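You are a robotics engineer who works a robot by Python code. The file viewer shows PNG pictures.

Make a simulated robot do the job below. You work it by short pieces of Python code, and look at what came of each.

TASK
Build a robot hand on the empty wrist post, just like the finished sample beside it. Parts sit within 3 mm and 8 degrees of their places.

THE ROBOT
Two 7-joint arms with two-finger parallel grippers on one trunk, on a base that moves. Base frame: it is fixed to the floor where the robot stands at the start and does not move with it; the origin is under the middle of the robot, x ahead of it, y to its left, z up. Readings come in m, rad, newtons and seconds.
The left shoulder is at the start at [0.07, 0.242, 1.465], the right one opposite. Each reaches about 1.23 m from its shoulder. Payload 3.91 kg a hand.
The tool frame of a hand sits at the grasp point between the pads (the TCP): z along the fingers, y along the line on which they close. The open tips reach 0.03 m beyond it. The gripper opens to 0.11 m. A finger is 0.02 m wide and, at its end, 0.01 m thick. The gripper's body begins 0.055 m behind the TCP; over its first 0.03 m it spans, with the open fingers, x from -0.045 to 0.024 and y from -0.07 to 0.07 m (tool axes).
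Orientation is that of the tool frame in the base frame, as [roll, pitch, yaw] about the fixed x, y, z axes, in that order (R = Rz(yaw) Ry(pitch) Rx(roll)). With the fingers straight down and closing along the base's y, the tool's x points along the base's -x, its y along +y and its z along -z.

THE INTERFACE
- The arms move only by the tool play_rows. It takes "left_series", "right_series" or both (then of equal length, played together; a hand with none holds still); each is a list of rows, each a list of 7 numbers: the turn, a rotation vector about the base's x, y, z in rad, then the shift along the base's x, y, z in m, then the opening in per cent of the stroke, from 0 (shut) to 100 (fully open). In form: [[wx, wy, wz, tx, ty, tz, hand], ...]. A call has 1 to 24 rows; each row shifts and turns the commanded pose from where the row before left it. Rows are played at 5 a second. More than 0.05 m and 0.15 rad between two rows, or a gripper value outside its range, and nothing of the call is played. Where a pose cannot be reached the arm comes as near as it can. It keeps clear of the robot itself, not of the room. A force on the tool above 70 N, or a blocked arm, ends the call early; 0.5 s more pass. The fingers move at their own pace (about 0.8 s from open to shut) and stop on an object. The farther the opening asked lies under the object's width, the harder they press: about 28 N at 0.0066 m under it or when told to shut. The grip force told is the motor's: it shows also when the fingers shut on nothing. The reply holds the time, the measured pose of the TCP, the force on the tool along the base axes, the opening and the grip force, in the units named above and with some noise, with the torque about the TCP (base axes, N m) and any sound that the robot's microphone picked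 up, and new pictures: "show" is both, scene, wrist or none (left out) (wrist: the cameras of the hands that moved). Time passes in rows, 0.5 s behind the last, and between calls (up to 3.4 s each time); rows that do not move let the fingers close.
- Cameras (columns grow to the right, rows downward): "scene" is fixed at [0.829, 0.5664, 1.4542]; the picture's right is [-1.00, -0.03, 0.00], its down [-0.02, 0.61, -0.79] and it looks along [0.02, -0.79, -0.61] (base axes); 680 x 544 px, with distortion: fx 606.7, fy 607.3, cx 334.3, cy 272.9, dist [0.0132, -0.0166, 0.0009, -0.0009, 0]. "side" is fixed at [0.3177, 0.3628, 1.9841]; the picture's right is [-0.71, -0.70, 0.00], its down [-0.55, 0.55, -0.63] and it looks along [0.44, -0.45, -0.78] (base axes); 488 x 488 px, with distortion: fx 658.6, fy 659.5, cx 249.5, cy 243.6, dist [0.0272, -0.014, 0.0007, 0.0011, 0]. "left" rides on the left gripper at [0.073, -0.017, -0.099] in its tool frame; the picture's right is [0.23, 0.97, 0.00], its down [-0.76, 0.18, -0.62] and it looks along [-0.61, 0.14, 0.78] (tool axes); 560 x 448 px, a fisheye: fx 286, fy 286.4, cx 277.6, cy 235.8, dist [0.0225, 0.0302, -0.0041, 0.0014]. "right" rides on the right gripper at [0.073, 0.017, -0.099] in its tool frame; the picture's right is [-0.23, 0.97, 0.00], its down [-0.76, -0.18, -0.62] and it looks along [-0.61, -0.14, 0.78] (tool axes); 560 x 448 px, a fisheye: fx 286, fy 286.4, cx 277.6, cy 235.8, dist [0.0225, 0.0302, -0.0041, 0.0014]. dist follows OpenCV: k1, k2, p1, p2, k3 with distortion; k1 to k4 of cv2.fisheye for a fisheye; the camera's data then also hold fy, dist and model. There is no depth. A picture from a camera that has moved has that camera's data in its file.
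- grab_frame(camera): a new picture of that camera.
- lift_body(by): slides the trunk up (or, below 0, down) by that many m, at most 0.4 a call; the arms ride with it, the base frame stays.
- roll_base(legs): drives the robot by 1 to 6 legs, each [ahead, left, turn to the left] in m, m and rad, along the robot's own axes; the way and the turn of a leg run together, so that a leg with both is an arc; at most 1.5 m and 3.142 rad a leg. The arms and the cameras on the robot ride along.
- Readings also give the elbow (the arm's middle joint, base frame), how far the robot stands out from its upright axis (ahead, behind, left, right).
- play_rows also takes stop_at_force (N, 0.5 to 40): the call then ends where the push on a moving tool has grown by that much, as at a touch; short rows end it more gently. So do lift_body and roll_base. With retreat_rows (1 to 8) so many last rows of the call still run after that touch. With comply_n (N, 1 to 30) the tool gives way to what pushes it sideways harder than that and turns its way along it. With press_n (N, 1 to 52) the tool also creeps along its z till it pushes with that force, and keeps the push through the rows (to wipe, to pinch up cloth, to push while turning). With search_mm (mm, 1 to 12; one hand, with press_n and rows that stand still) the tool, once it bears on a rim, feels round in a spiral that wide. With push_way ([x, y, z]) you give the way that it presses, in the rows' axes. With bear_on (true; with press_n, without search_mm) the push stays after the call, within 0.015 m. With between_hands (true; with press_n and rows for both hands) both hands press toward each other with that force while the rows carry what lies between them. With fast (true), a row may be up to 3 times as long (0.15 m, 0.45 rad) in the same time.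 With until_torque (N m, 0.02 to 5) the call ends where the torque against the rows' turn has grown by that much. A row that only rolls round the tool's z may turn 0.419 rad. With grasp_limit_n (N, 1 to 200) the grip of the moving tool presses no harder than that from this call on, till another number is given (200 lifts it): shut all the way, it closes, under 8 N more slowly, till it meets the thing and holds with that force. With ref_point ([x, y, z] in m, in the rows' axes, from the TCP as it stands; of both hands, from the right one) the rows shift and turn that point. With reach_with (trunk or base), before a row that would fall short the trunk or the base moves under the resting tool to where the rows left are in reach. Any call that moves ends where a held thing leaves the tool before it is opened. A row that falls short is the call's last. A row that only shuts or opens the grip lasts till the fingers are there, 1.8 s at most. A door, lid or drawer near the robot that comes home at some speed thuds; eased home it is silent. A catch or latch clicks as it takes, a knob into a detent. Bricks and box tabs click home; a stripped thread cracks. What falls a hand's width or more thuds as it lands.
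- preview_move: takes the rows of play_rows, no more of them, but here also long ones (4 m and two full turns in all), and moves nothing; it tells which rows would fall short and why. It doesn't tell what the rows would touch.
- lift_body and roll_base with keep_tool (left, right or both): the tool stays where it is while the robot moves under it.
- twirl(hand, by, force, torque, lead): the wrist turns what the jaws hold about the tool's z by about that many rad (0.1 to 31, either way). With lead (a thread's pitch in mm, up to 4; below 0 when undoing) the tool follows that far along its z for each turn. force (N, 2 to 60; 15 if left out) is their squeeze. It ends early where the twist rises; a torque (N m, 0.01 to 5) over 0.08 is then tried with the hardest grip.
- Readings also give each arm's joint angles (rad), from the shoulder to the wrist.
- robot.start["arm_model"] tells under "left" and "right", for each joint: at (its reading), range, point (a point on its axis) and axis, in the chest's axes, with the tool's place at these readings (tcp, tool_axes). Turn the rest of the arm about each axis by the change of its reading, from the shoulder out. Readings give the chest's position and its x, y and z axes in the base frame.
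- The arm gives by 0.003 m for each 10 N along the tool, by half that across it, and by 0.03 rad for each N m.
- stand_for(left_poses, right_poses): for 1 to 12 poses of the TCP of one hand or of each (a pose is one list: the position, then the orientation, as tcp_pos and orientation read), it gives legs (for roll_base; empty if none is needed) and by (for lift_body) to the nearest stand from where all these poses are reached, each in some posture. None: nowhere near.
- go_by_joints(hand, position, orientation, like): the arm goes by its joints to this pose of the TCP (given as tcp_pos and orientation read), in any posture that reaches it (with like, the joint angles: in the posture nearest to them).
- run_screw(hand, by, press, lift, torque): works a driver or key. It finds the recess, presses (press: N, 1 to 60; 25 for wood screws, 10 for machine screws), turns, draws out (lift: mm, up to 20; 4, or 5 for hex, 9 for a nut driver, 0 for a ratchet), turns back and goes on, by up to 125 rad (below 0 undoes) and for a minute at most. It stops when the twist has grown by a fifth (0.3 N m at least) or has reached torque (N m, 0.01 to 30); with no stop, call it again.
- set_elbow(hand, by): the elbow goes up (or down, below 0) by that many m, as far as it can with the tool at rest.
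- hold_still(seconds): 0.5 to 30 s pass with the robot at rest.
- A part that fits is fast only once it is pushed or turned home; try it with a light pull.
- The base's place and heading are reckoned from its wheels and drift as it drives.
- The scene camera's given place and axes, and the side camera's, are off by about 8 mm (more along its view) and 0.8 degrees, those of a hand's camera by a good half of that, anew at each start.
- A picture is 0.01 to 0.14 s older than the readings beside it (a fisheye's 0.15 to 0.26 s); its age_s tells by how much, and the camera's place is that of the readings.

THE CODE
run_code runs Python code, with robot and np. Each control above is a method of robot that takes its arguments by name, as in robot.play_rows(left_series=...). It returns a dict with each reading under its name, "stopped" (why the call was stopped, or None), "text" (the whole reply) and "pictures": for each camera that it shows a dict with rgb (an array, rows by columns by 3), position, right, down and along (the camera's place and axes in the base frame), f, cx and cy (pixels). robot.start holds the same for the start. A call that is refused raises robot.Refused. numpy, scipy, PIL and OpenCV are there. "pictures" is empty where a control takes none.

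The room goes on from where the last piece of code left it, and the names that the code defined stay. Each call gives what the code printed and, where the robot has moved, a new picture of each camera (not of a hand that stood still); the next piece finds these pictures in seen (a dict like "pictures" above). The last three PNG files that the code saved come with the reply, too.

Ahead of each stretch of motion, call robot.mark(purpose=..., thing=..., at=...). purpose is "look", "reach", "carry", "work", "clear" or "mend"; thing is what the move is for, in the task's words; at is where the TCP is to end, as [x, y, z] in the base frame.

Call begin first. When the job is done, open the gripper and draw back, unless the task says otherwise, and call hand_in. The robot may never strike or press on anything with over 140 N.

Request:
begin()

```text
The code runs in /workdir/runs/start0.
time_s: 0.0
left_tcp_pos: [0.7032, 0.07, 1.1122]
left_orientation: [-3.14, 0.0, 3.141]
left_wrist_force: [-0.2, 1.0, -0.3]
left_moment: [-0.01, 0.01, 0.0]
left_finger_gap: 0.1101
left_grip_force: 0.0
left_joint angles: [0.998, 0.583, -1.164, 1.908, 1.133, -1.775, 1.18]
left_elbow: [0.476, 0.5121, 1.2213]
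right_tcp_pos: [0.5637, -0.4474, 1.1897]
right_orientation: [-3.14, 0.0, 3.14]
right_wrist_force: [0.1, -0.5, 0.0]
right_moment: [0.01, 0.03, 0.05]
right_finger_gap: 0.1097
right_grip_force: 0.1
right_joint angles: [2.082, -0.41, 2.304, 2.224, -1.674, -0.901, -1.606]
right_elbow: [0.526, -0.0531, 1.6912]
trunk travel left (down, up): [-0.91, 0.03]
robot x, y, heading: [-0.002, -0.0032, -0.001]
stands out: [0.761, 0.27, 0.604, 0.516]
chest position: [0.0138, 0.0021, 1.4645]
chest axes: [[1.0, 0.0, -0.0098], [0.0, 1.0, -0.0013], [0.0098, 0.0013, 1.0]]
at 0 s; pictures: scene, right, left, side
```

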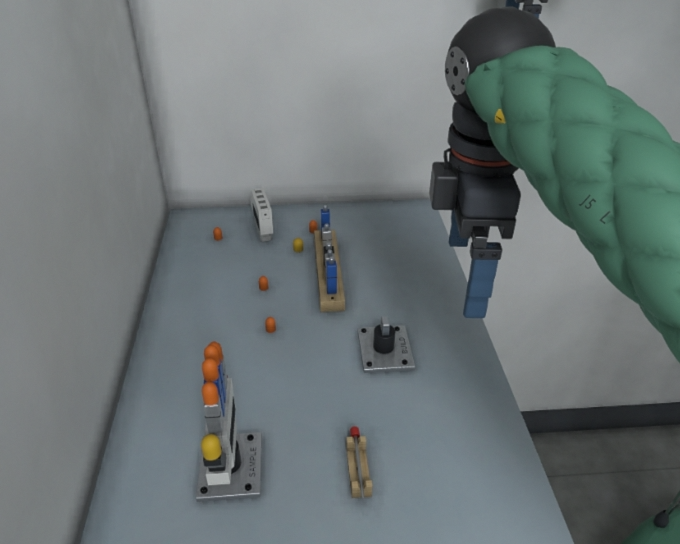

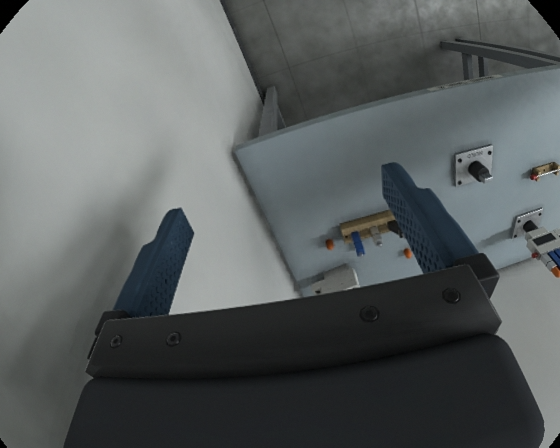

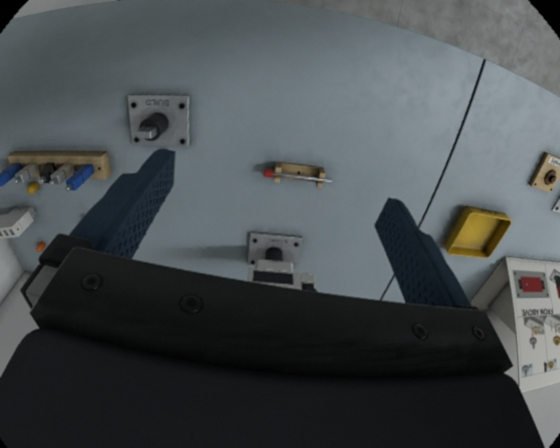

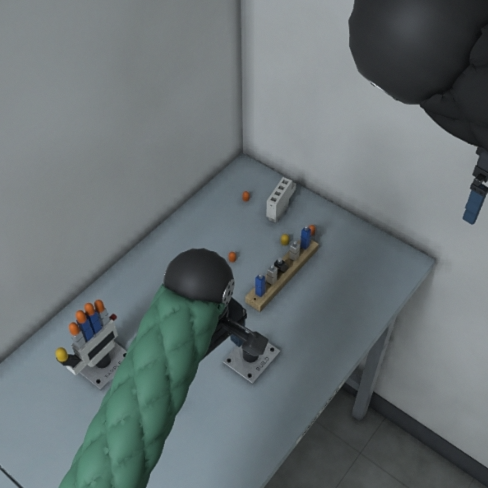

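```python
from PIL import Image
import cv2, json
S=robot.start
print(S.keys())
for k,v in S['pictures'].items():
    print(k,{a:(b if a!='rgb' else b.shape) for a,b in v.items()})
print(S['arm_model'])
print(S['text'])
def crop(p,box,scale,name):
    im=Image.fromarray(p['rgb'] if isinstance(p,dict) else p).crop(box)
    im=im.resize((int(im.width*scale),int(im.height*scale)),Image.BICUBIC); im.save(name); return im
P=S['pictures']
crop(P['scene'],(170,320,400,520),5,'a.png')
crop(P['scene'],(200,175,420,385),5,'b.png')
crop(P['side'],(40,280,150,400),8,'c.png')
```

```text
dict_keys(['stopped', 'text', 'time_s', 'left_tcp_pos', 'left_orientation', 'left_wrist_force', 'left_moment', 'left_finger_gap', 'left_grip_force', 'left_joint angles', 'left_elbow', 'right_tcp_pos', 'right_orientation', 'right_wrist_force', 'right_moment', 'right_finger_gap', 'right_grip_force', 'right_joint angles', 'right_elbow', 'trunk travel left (down, up)', 'robot x, y, heading', 'stands out', 'chest position', 'chest axes', 'pictures', 'arm_model'])
scene {'position': array([0.829 , 0.5664, 1.4542]), 'right': array([-0.9995, -0.0307,  0.    ]), 'down': array([-0.0187,  0.6092, -0.7928]), 'along': array([ 0.0243, -0.7924, -0.6095]), 'f': 606.7, 'cx': 334.3, 'cy': 272.9, 'fy': 607.3, 'dist': array([ 0.0132, -0.0166,  0.0009, -0.0009,  0.    ]), 'model': 'radial', 'age_s': 0.113, 'rgb': (544, 680, 3)}
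right {'position': array([ 0.4913, -0.4293,  1.2857]), 'right': array([ 0.2272,  0.9739, -0.0018]), 'down': array([ 0.7624, -0.1767,  0.6226]), 'along': array([ 0.606 , -0.1427, -0.7825]), 'f': 286.0, 'cx': 277.6, 'cy': 235.8, 'fy': 286.4, 'dist': array([ 0.0225,  0.0302, -0.0041,  0.0014]), 'model': 'fisheye', 'age_s': 0.231, 'rgb': (448, 560, 3)}
left {'position': array([0.6299, 0.0552, 1.2115]), 'right': array([-0.228 ,  0.9736, -0.0019]), 'down': array([0.7621, 0.1796, 0.6221]), 'along': array([ 0.6059,  0.1404, -0.7831]), 'f': 286.0, 'cx': 277.6, 'cy': 235.8, 'fy': 286.4, 'dist': array([ 0.0225,  0.0302, -0.0041,  0.0014]), 'model': 'fisheye', 'age_s': 0.231, 'rgb': (448, 560, 3)}
side {'position': array([0.3177, 0.3628, 1.9841]), 'right': array([-0.7117, -0.7025,  0.    ]), 'down': array([-0.5476,  0.5547, -0.6265]), 'along': array([ 0.4401, -0.4459, -0.7794]), 'f': 658.6, 'cx': 249.5, 'cy': 243.6, 'fy': 659.5, 'dist': array([ 0.0272, -0.014 ,  0.0007,  0.0011,  0.    ]), 'model': 'radial', 'age_s': 0.119, 'rgb': (488, 488, 3)}
{'left': {'at': [0.99798, 0.58277, -1.16326, 1.90782, 1.13254, -1.7743, 1.17967], 'range': [[-1.15192, 2.96706], [-0.40143, 2.56563], [-2.56563, 2.56563], [0.03491, 2.51327], [-2.86234, 2.86234], [-2.00713, 2.00713], [-3.00197, 3.00197]], 'point': [[0.0556, 0.154, 0.0015], [0.0556, 0.2406, 0.0016], [0.1701, 0.33, -0.0705], [0.4611, 0.5101, -0.2366], [0.5527, 0.3753, -0.2182], [0.6781, 0.0679, -0.1476], [0.6792, 0.068, -0.2026]], 'axis': [[0.0, -1.0, -0.0013], [0.5337, -0.0011, 0.8457], [-0.706, -0.551, 0.4449], [-0.3056, -0.3297, -0.8933], [-0.3695, 0.9057, -0.2079], [-0.9243, -0.3813, -0.0181], [-0.019, -0.0014, 0.9998]], 'slides': [False, False, False, False, False, False, False], 'tcp': [0.6817, 0.0682, -0.3376], 'tool_axes': [[-0.9998, 0.0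, -0.019], [0.0, 1.0, 0.0014], [0.019, 0.0014, -0.9998]]}, 'right': {'at': [2.08148, -0.40945, 2.30331, 2.22425, -1.67342, -0.90076, -1.60623], 'range': [[-1.15192, 2.96706], [-0.40143, 2.56563], [-2.56563, 2.56563], [0.03491, 2.51327], [-2.86234, 2.86234], [-2.00713, 2.00713], [-3.00197, 3.00197]], 'point': [[0.0556, -0.1578, 0.0011], [0.0556, -0.2444, 0.001], [0.1847, -0.1799, 0.0751], [0.5078, -0.0547, 0.2319], [0.5421, -0.1834, 0.1362], [0.5367, -0.4491, -0.075], [0.5377, -0.4491, -0.13]], 'axis': [[0.0, -1.0, -0.0013], [0.4973, 0.0011, -0.8676], [0.7959, 0.3975, 0.4567], [0.1388, 0.6145, -0.7766], [-0.0158, -0.7827, -0.6221], [-0.9992, 0.0352, -0.0188], [0.0189, 0.001, -0.9998]], 'slides': [False, False, False, False, False, False, False], 'tcp': [0.5403, -0.4489, -0.265], 'tool_axes': [[-0.9998, -0.0002, -0.0189], [-0.0003, 1.0, 0.001], [0.0189, 0.001, -0.9998]]}}
time_s: 0.0
left_tcp_pos: [0.7032, 0.07, 1.1122]
left_orientation: [-3.14, 0.0, 3.141]
left_wrist_force: [-0.2, 1.0, -0.3]
left_moment: [-0.01, 0.01, 0.0]
left_finger_gap: 0.1101
left_grip_force: 0.0
left_joint angles: [0.998, 0.583, -1.164, 1.908, 1.133, -1.775, 1.18]
left_elbow: [0.476, 0.5121, 1.2213]
right_tcp_pos: [0.5637, -0.4474, 1.1897]
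right_orientation: [-3.14, 0.0, 3.14]
right_wrist_force: [0.1, -0.5, 0.0]
right_moment: [0.01, 0.03, 0.05]
right_finger_gap: 0.1097
right_grip_force: 0.1
right_joint angles: [2.082, -0.41, 2.304, 2.224, -1.674, -0.901, -1.606]
right_elbow: [0.526, -0.0531, 1.6912]
trunk travel left (down, up): [-0.91, 0.03]
robot x, y, heading: [-0.002, -0.0032, -0.001]
stands out: [0.761, 0.27, 0.604, 0.516]
chest position: [0.0138, 0.0021, 1.4645]
chest axes: [[1.0, 0.0, -0.0098], [0.0, 1.0, -0.0013], [0.0098, 0.0013, 1.0]]
at 0 s; pictures: a.png, b.png, c.png
```

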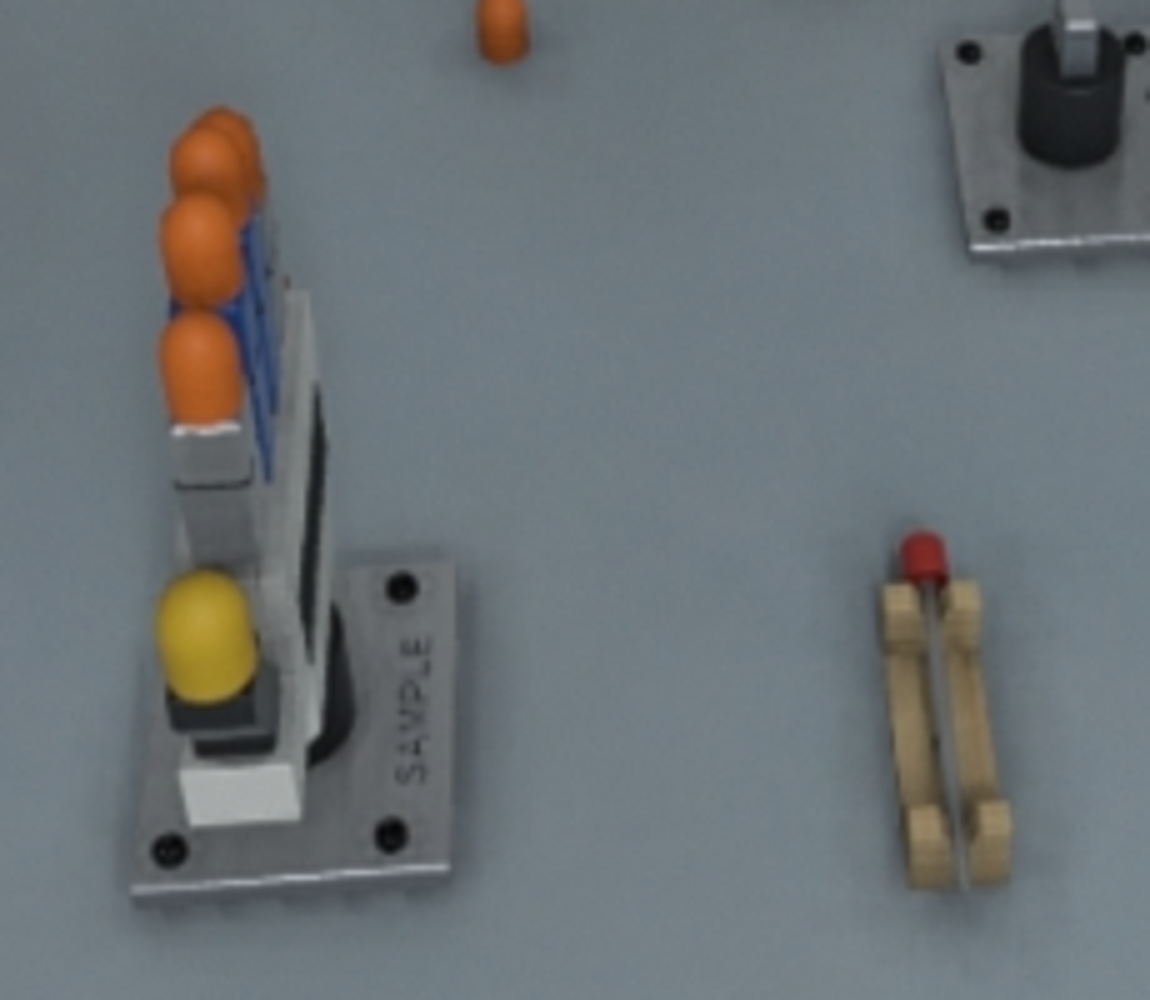

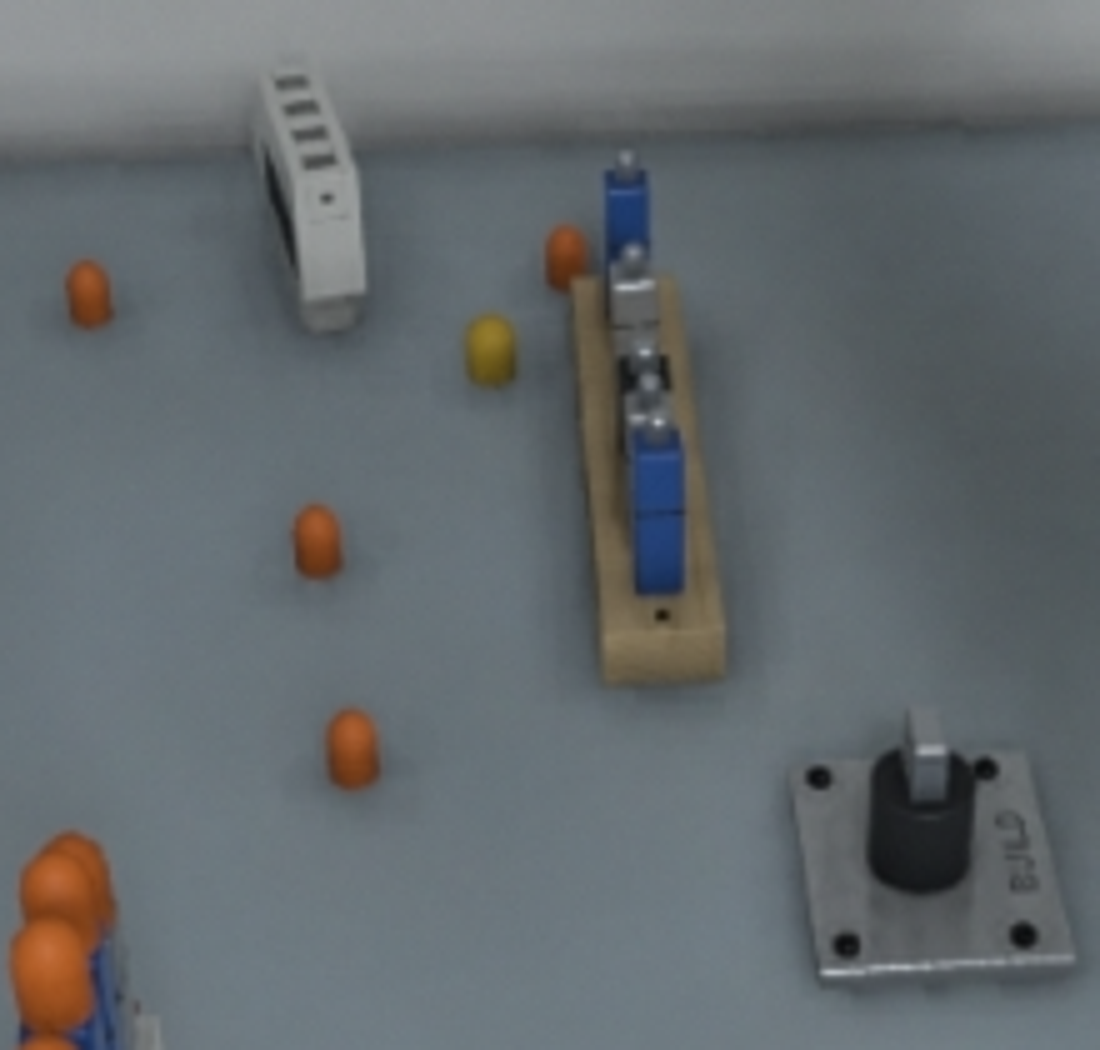

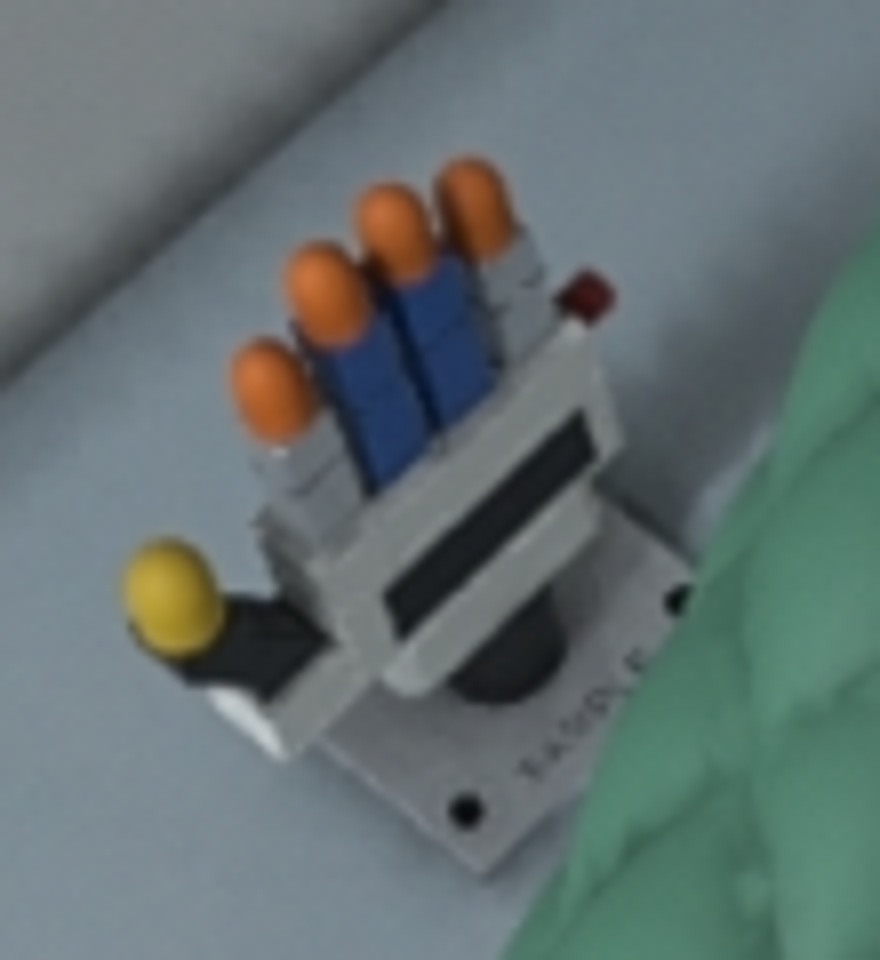

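```python
def avg(cam,n=8):
    ps=[robot.grab_frame(camera=cam) for _ in range(n)]
    ps=[p['pictures'][cam] if 'pictures' in p else p for p in ps]
    o=dict(ps[-1]); o['rgb']=np.mean([p['rgb'].astype(float) for p in ps],0).round().astype(np.uint8)
    o['position']=np.mean([p['position'] for p in ps],0)
    for k in ('right','down','along'): o[k]=np.mean([p[k] for p in ps],0)
    return o
r=robot.grab_frame(camera='side'); print(r.keys()); print(r.get('text'))
A0={c:avg(c) for c in ('scene','side','left','right')}
crop(A0['side'],(215,160,345,320),7,'a.png')
crop(A0['right'],(290,130,560,310),5,'b.png')
crop(A0['left'],(0,80,200,260),6,'c.png')
```

```text
dict_keys(['stopped', 'text', 'taken', 'pictures'])
taken
at 0 s; pictures: a.png, b.png, c.png
```

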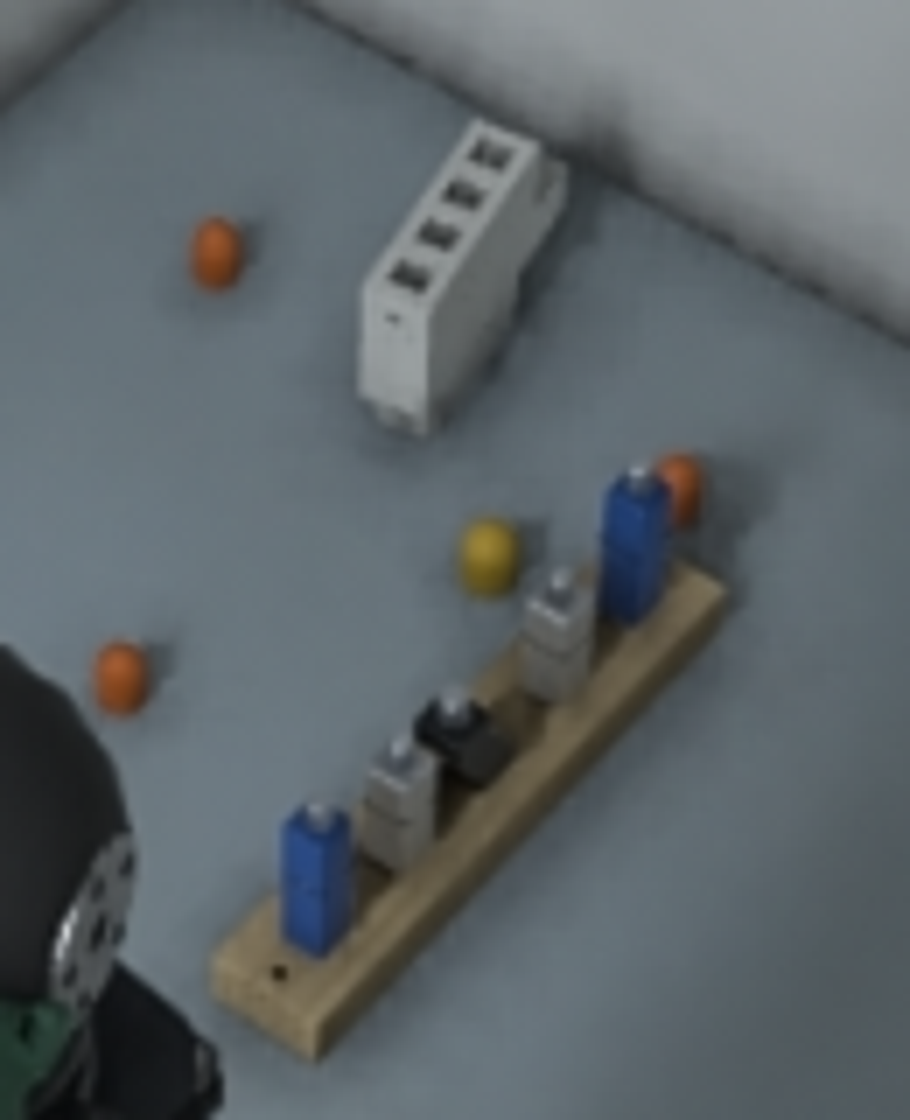

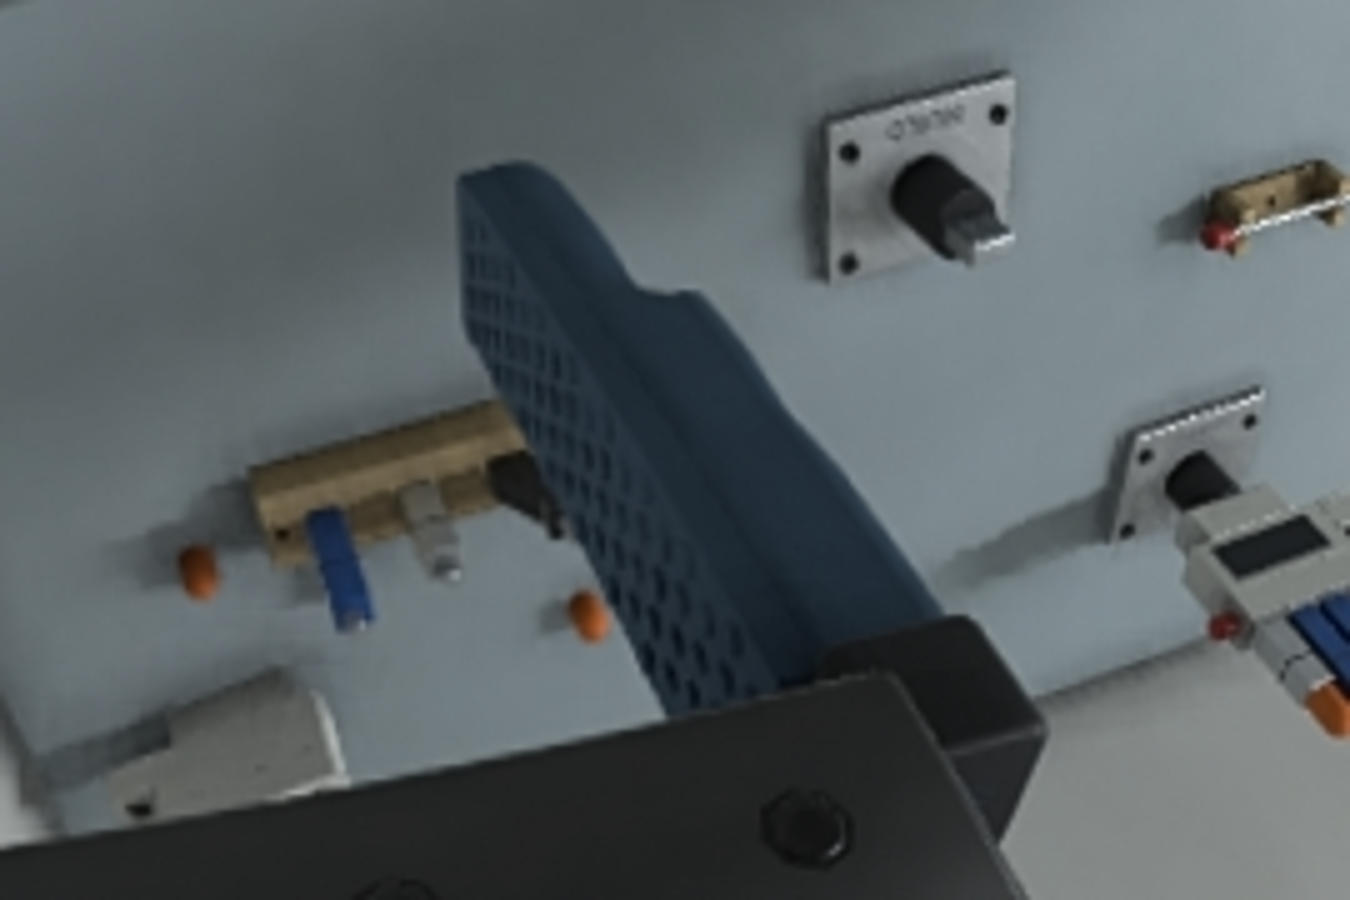

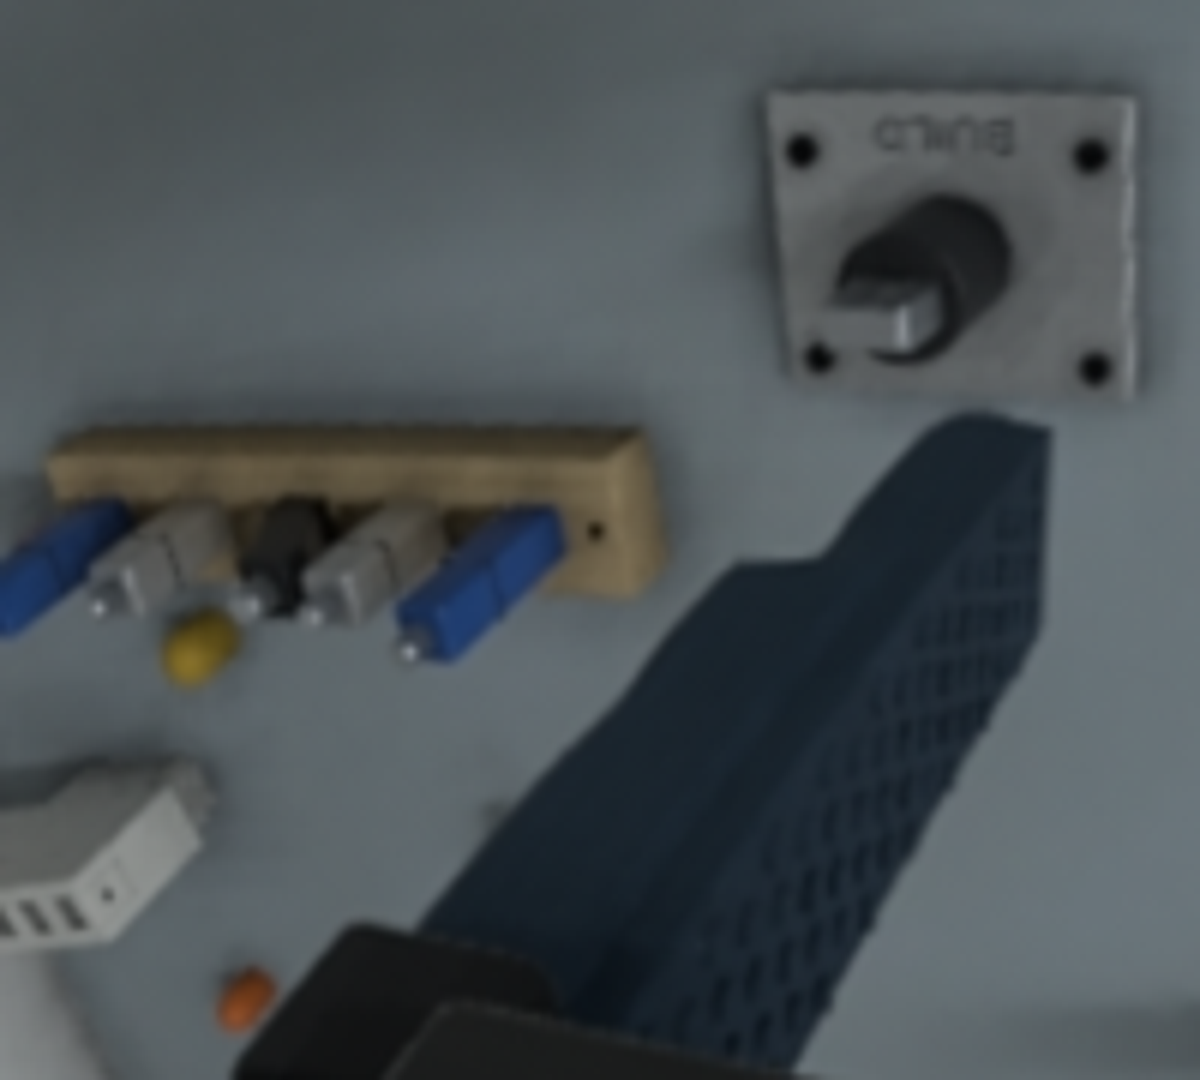

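```python
from scipy.spatial.transform import Rotation as Rot
from scipy.optimize import least_squares
np.set_printoptions(precision=4,suppress=True,linewidth=160)
def camR(p):
    R=np.array([p['right'],p['down'],p['along']],float).T
    U,_,Vt=np.linalg.svd(R); return U@Vt
def projc(p,Xc):
    Xc=np.atleast_2d(Xc); d=p['dist']
    if p['model']=='fisheye':
        r=np.hypot(Xc[:,0],Xc[:,1]); th=np.arctan2(r,Xc[:,2])
        td=th*(1+d[0]*th**2+d[1]*th**4+d[2]*th**6+d[3]*th**8)
        s=td/np.maximum(r,1e-12); x=Xc[:,0]*s;y=Xc[:,1]*s
    else:
        a=Xc[:,0]/Xc[:,2];b=Xc[:,1]/Xc[:,2];r2=a*a+b*b
        k=1+d[0]*r2+d[1]*r2**2+d[4]*r2**3
        x=a*k+2*d[2]*a*b+d[3]*(r2+2*a*a); y=b*k+d[2]*(r2+2*b*b)+2*d[3]*a*b
    return np.c_[p['f']*x+p['cx'],p['fy']*y+p['cy']]
def proj(p,X):
    return projc(p,(np.atleast_2d(X)-p['position'])@camR(p))
def ray(p,uv):
    K=np.array([[p['f'],0,p['cx']],[0,p['fy'],p['cy']],[0,0,1.]])
    uv=np.array(uv,float).reshape(1,1,2)
    if p['model']=='fisheye': n=cv2.fisheye.undistortPoints(uv,K,np.array(p['dist'],float)).ravel()
    else: n=cv2.undistortPoints(uv,K,np.array(p['dist'],float)).ravel()
    v=camR(p)@np.r_[n,1]; return v/np.linalg.norm(v)
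def onz(p,uv,z):
    v=ray(p,uv); return p['position']+v*(z-p['position'][2])/v[2]
def tri(obs):
    A=np.zeros((3,3));b=np.zeros(3)
    for p,uv in obs:
        v=ray(p,uv);M=np.eye(3)-np.outer(v,v);A+=M;b+=M@p['position']
    X=np.linalg.solve(A,b)
    return X,[np.round(proj(p,X)[0]-uv,1) for p,uv in obs]
from PIL import ImageDraw
def gcrop(p,box,scale,name,step=10,pts=None,segs=None,gain=1.0,gamma=1.0):
    # crop with pixel ticks; pixel centre coords
    rgb=p['rgb'].astype(float)/255
    rgb=(np.clip(rgb*gain,0,1)**gamma*255).astype(np.uint8)
    im=Image.fromarray(rgb).crop(box); im=im.resize((int(im.width*scale),int(im.height*scale)),Image.BICUBIC)
    d=ImageDraw.Draw(im)
    f=lambda u,v:((u-box[0]+.5)*scale,(v-box[1]+.5)*scale)
    for u in range((box[0]//step+1)*step,box[2],step):
        x,_=f(u,0); d.line([x,0,x,8],fill='yellow'); d.text((x+2,8),str(u),fill='yellow')
    for v in range((box[1]//step+1)*step,box[3],step):
        _,y=f(0,v); d.line([0,y,8,y],fill='yellow'); d.text((10,y-5),str(v),fill='yellow')
    if pts is not None:
        for u,v in pts:
            x,y=f(u,v); d.line([x-5,y,x+5,y],fill='lime'); d.line([x,y-5,x,y+5],fill='lime')
    if segs is not None:
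        for s in segs:
            d.line([f(*q) for q in s],fill='lime')
    im.save(name); return im
def fc(box,scale,x,y): return (box[0]+x/scale-.5,box[1]+y/scale-.5)
def blob(p,uv,r=3,dark=True):
    g=p['rgb'].astype(float).mean(2); u,v=uv
    for _ in range(4):
        u0,v0=int(round(u)),int(round(v)); w=g[v0-r:v0+r+1,u0-r:u0+r+1]
        yy,xx=np.mgrid[v0-r:v0+r+1,u0-r:u0+r+1]
        m=np.hypot(xx-u,yy-v)<=r+.3
        ref=np.percentile(w[m],70 if dark else 30)
        W=np.clip((ref-w) if dark else (w-ref),0,None)*m; W=np.clip(W-.25*W.max(),0,None)
        u,v=(W*xx).sum()/W.sum(),(W*yy).sum()/W.sum()
    return np.array([u,v])
gcrop(A0['left'],(230,145,345,300),7,'a.png',gamma=.8)
gcrop(A0['right'],(500,195,560,290),11,'b.png',gamma=.8)
gcrop(A0['side'],(215,325,295,395),10,'c.png',gamma=.8)
```

```text
at 0 s; pictures: a.png, b.png, c.png
```

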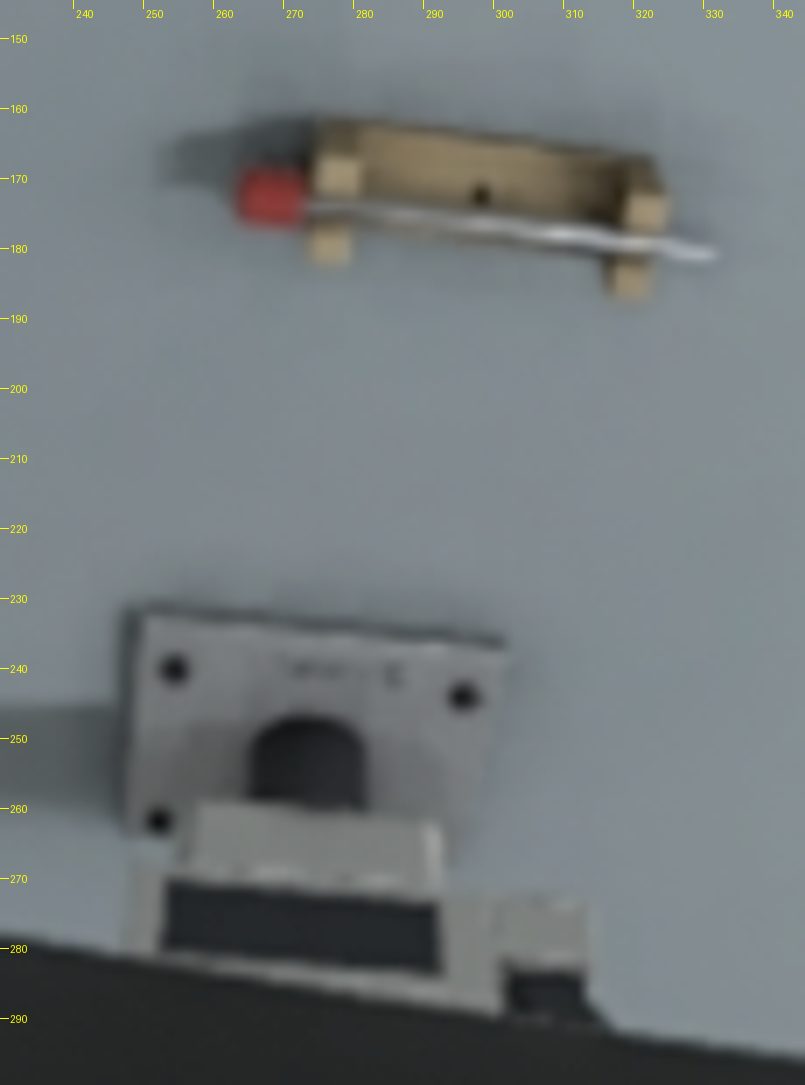

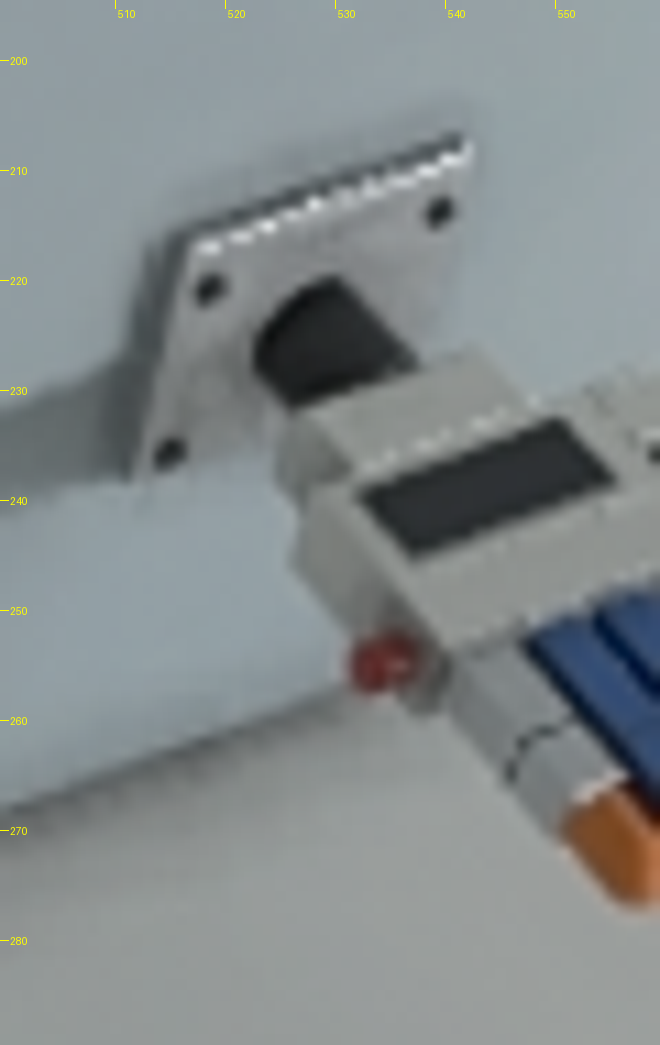

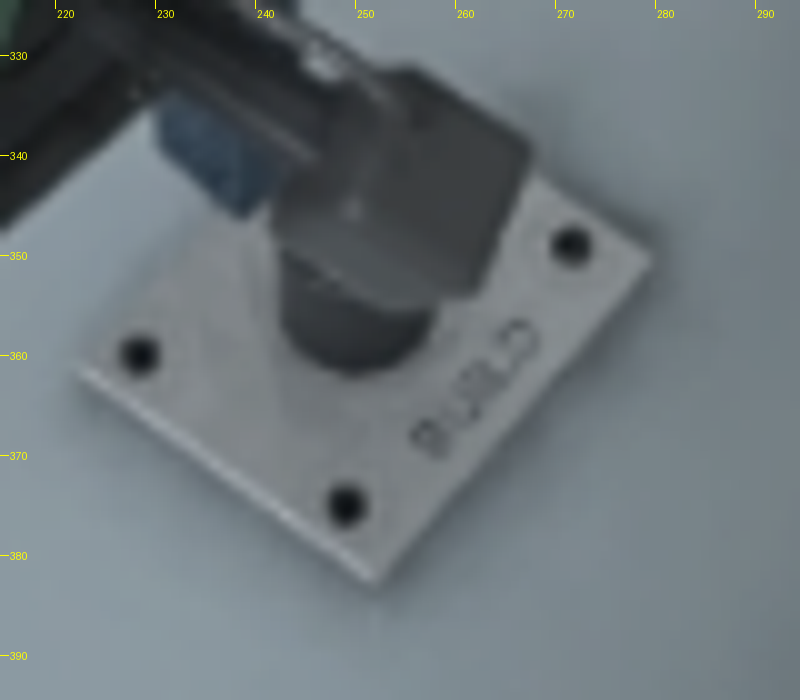

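```python
def cblob(p,uv,col,r=9):
    a=p['rgb'].astype(float); u0,v0=int(round(uv[0])),int(round(uv[1]))
    w=a[v0-r:v0+r+1,max(u0-r,0):u0+r+1]; yy,xx=np.mgrid[v0-r:v0+r+1,max(u0-r,0):min(u0+r+1,a.shape[1])]
    s=(w[...,0]-w[...,2])/(w.sum(2)+20)
    bg=np.percentile(s,15); fg=np.percentile(s,95)
    W=np.clip((s-bg)/(fg-bg)*1.6-.2,0,1)
    return np.array([(W*xx).sum(),(W*yy).sum()])/W.sum()
OBS=[] # (pic key, point, uv, sigma)
PICS={'scene0':A0['scene'],'side0':A0['side'],'left0':A0['left'],'right0':A0['right']}
def add(pt,d,mode='blob',sig=.3,r=3):
    for k,uv in d.items():
        if mode=='blob': q=blob(PICS[k],uv,r)
        elif mode=='col': q=cblob(PICS[k],uv,None,r)
        else: q=np.array(uv,float)
        OBS.append((k,pt,q,sig))
add('B1',dict(scene0=(397,328.7),side0=(271.5,349),left0=(133,104.5),right0=(459.5,160)))
add('B2',dict(scene0=(404.5,362),side0=(249,375),left0=(181.5,105.5),right0=(489,152.3)))
add('B3',dict(scene0=(369,363.5),side0=(228.5,360),left0=(182,141)))
add('B4',dict(scene0=(363.5,330),left0=(136,139),right0=(459.3,182)))
add('S1',dict(scene0=(250,437),left0=(254.5,240),right0=(518.5,220.7)))
add('S2',dict(scene0=(248,486.5),left0=(295.5,244),right0=(539.5,213.7),side0=(97.8,381)))
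add('S4',dict(left0=(252,261.7),right0=(515,235.5)),r=2)
add('R1',dict(scene0=(332,297.5),side0=(254.4,298.5),left0=(98.8,168)),r=2)
add('PH',dict(scene0=(265,214),side0=(270.6,205),left0=(17.5,228.5)),r=2,sig=.4)
add('CY',dict(scene0=(297.8,244.8),side0=(284.5,239.2),left0=(33,187.8)),'col',.5,9)
add('C1',dict(scene0=(217.3,233.3),side0=(245.5,195.7),left0=(40.5,246.3)),'col',.5,9)
add('C2',dict(scene0=(263.2,283),side0=(231.8,256.5),right0=(407.3,253)),'col',.5,9)
add('C3',dict(scene0=(313,226),right0=(329,244)),'raw',.8)
add('PS',dict(left0=(298.3,172.5),right0=(543.7,170)),r=2,sig=.5)
def corr(p,c):
    q=dict(p); R=camR(p); R2=R@Rot.from_rotvec(c[:3]).as_matrix()
    q['position']=p['position']+R@c[3:6]; q['right'],q['down'],q['along']=R2.T; return q
def camof(k):
    for c in ('scene','side','left','right'):
        if k.startswith(c): return c
CAMS=['scene','side','left','right']
def BA(extra=None,verbose=True):
    global CORR,PT
    names=sorted({o[1] for o in OBS if sum(1 for q in OBS if q[1]==o[1])>=2})
    X0=[tri([(PICS[k],uv) for k,n,uv,s in OBS if n==nm])[0] for nm in names]
    keys=sorted({o[0] for o in OBS}); hk=[k for k in keys if camof(k) in('left','right')]
    def unpack(x):
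        C={c:x[6*i:6*i+6] for i,c in enumerate(CAMS)}
        E={k:x[24+6*i:30+6*i] for i,k in enumerate(hk)}
        X=dict(zip(names,x[24+6*len(hk):].reshape(-1,3))); return C,E,X
    def res(x):
        C,E,X=unpack(x); r=[]
        for k in keys:
            q=corr(PICS[k],C[camof(k)]+E.get(k,0)); oo=[o for o in OBS if o[0]==k and o[1] in X]
            if not oo: continue
            r.append(((proj(q,np.array([X[o[1]] for o in oo]))-np.array([o[2] for o in oo]))/np.array([o[3] for o in oo])[:,None]).ravel())
        for c in CAMS:
            f=1 if c in('scene','side') else .55
            r.append(C[c]/(f*np.array([.009,.009,.009,.005,.005,.008])))
        for k in hk: r.append(E[k]/np.array([.001]*3+[.0004]*3))
        if extra: r.append(np.array(extra(X)))
        return np.concatenate(r)
    s=least_squares(res,np.r_[np.zeros(24+6*len(hk)),np.ravel(X0)],loss='soft_l1',f_scale=2,x_scale=.001)
    CORR,E,PT=unpack(s.x)
    if verbose:
        print('cost',s.cost,len(s.fun))
        for c in CAMS: print(c,CORR[c])
        for n in names:
            print(n,PT[n],' '.join(f"{k}:{np.round(proj(corr(PICS[k],CORR[camof(k)]+E.get(k,0)),PT[n])[0]-uv,1)}" for k,m,uv,sg in OBS if m==n) if verbose>1 else '')
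    return E
def ex(X):
    z=np.array([X[n][2] for n in ('B1','B2','B3','B4','S1','S2','S4')]); z2=np.array([X[n][2] for n in ('C1','C2','C3')])
    return np.r_[(z-z.mean())/.0003,(z2-z2.mean())/.0007]
BA(ex,2)
def C(k): return corr(PICS[k],CORR[camof(k)])
```

```text
cost 11.660710187097397 130
scene [ 0.0087 -0.0001 -0.0046  0.0049  0.     -0.0149]
side [-0.0055 -0.0047  0.0002 -0.002   0.0026  0.0051]
left [ 0.0026  0.0051 -0.0014 -0.0027  0.001   0.0065]
right [-0.0028  0.0002  0.0092 -0.     -0.0005 -0.0055]
B1 [ 0.749  -0.1248  0.8269] scene0:[ 0.4 -0. ] side0:[-0.  0.] left0:[-0.1  0.3] right0:[0. 0.]
B2 [ 0.7407 -0.0534  0.827 ] scene0:[-0.1  0.1] side0:[-0.1 -0. ] left0:[-0.1 -0. ] right0:[-0.  -0.3]
B3 [ 0.7922 -0.0478  0.827 ] scene0:[0.  0.1] side0:[-0.  0.] left0:[-0.1 -0. ]
B4 [ 0.8002 -0.1192  0.827 ] scene0:[-0.2 -0. ] left0:[ 0.  -0.1] right0:[ 0.  -0.1]
C1 [ 1.0759 -0.3785  0.8277] scene0:[-0.1  0. ] side0:[ 0.  -0.1] left0:[ 0.1 -0.2]
C2 [ 0.9698 -0.2306  0.8274] scene0:[-0. -0.] side0:[ 0.2 -0.2] right0:[ 0.3 -0. ]
C3 [ 0.8958 -0.4116  0.8276] scene0:[0.  0.2] right0:[-0.1  0.1]
CY [ 0.9201 -0.3464  0.8283] scene0:[ 0. -0.] side0:[-0.1 -0. ] left0:[-0.  -0.1]
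PH [ 0.9796 -0.3623  0.883 ] scene0:[-0.1 -0.1] side0:[0.  0.1] left0:[ 0.1 -0.1]
PS [0.8067 0.1264 0.8251] left0:[ 0. -0.] right0:[-0.  0.]
R1 [ 0.8507 -0.1798  0.8407] scene0:[-0. -0.] side0:[-0. -0.] left0:[ 0. -0.]
S1 [0.9458 0.0876 0.8269] scene0:[ 0.  -0.1] left0:[ 0.1 -0. ] right0:[0.1 0.2]
S2 [0.9381 0.1588 0.827 ] scene0:[0.1 0. ] left0:[0.  0.1] right0:[-0.1  0.1] side0:[0.1 0. ]
S4 [0.9966 0.0929 0.827 ] left0:[ 0.1 -0.1] right0:[-0.1  0.2]
at 0 s; pictures: none, as the robot has not moved
```

```python
gcrop(A0['scene'],(185,335,270,505),7,'a.png',gamma=.8)
gcrop(A0['scene'],(240,180,290,250),15,'b.png',gamma=.8,step=5)
gcrop(A0['side'],(258,170,305,228),18,'c.png',gamma=.8,step=5)
```

```text
at 0 s; pictures: a.png, b.png, c.png
```

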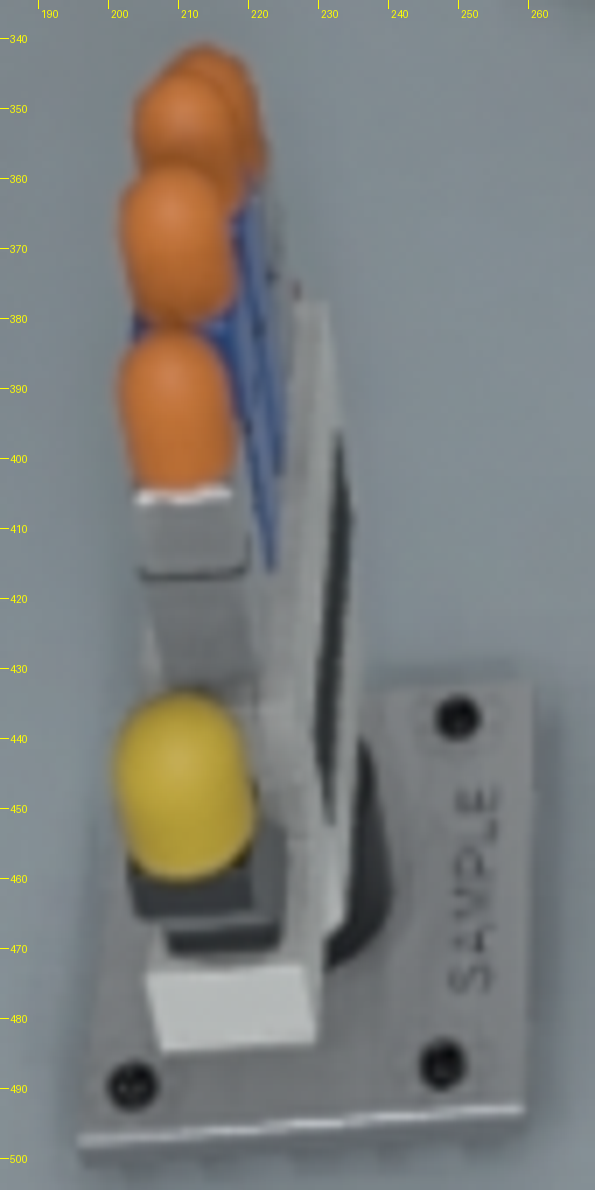

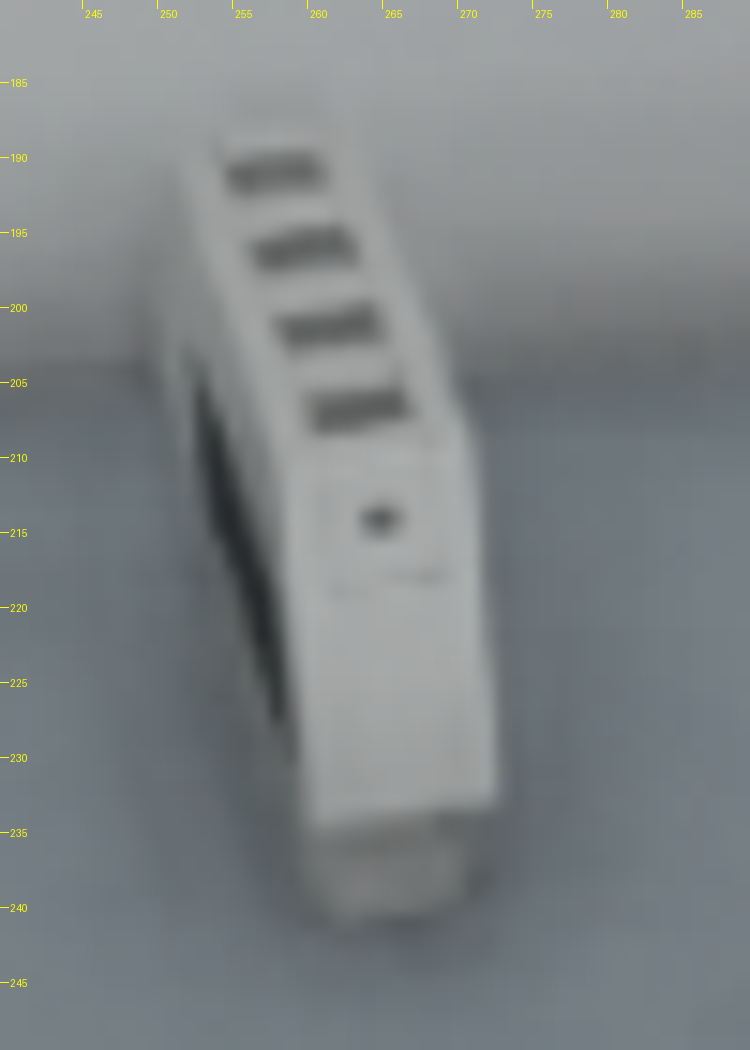

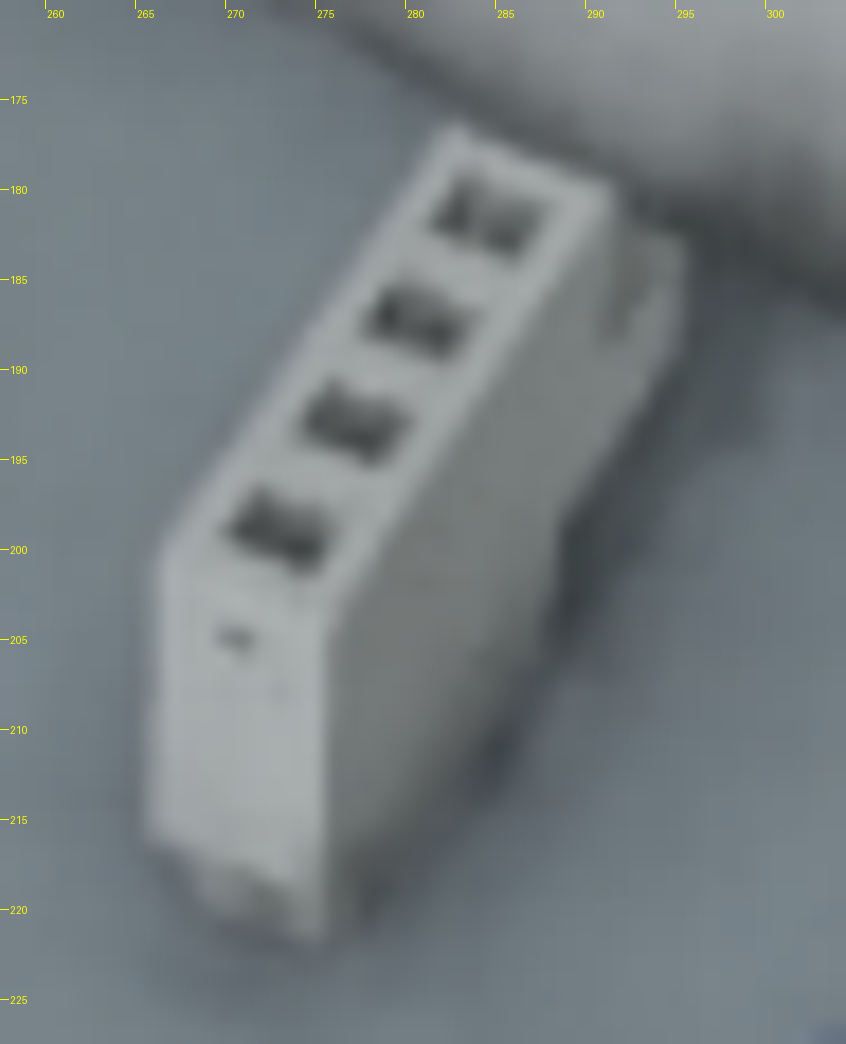

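```python
gcrop(A0['side'],(50,292,130,392),12,'a.png',gamma=.7,step=5)
gcrop(A0['scene'],(355,310,420,378),15,'b.png',gamma=.7,step=5)
gcrop(A0['scene'],(300,198,355,318),10,'c.png',gamma=.7,step=5)
```

```text
at 0 s; pictures: a.png, b.png, c.png
```

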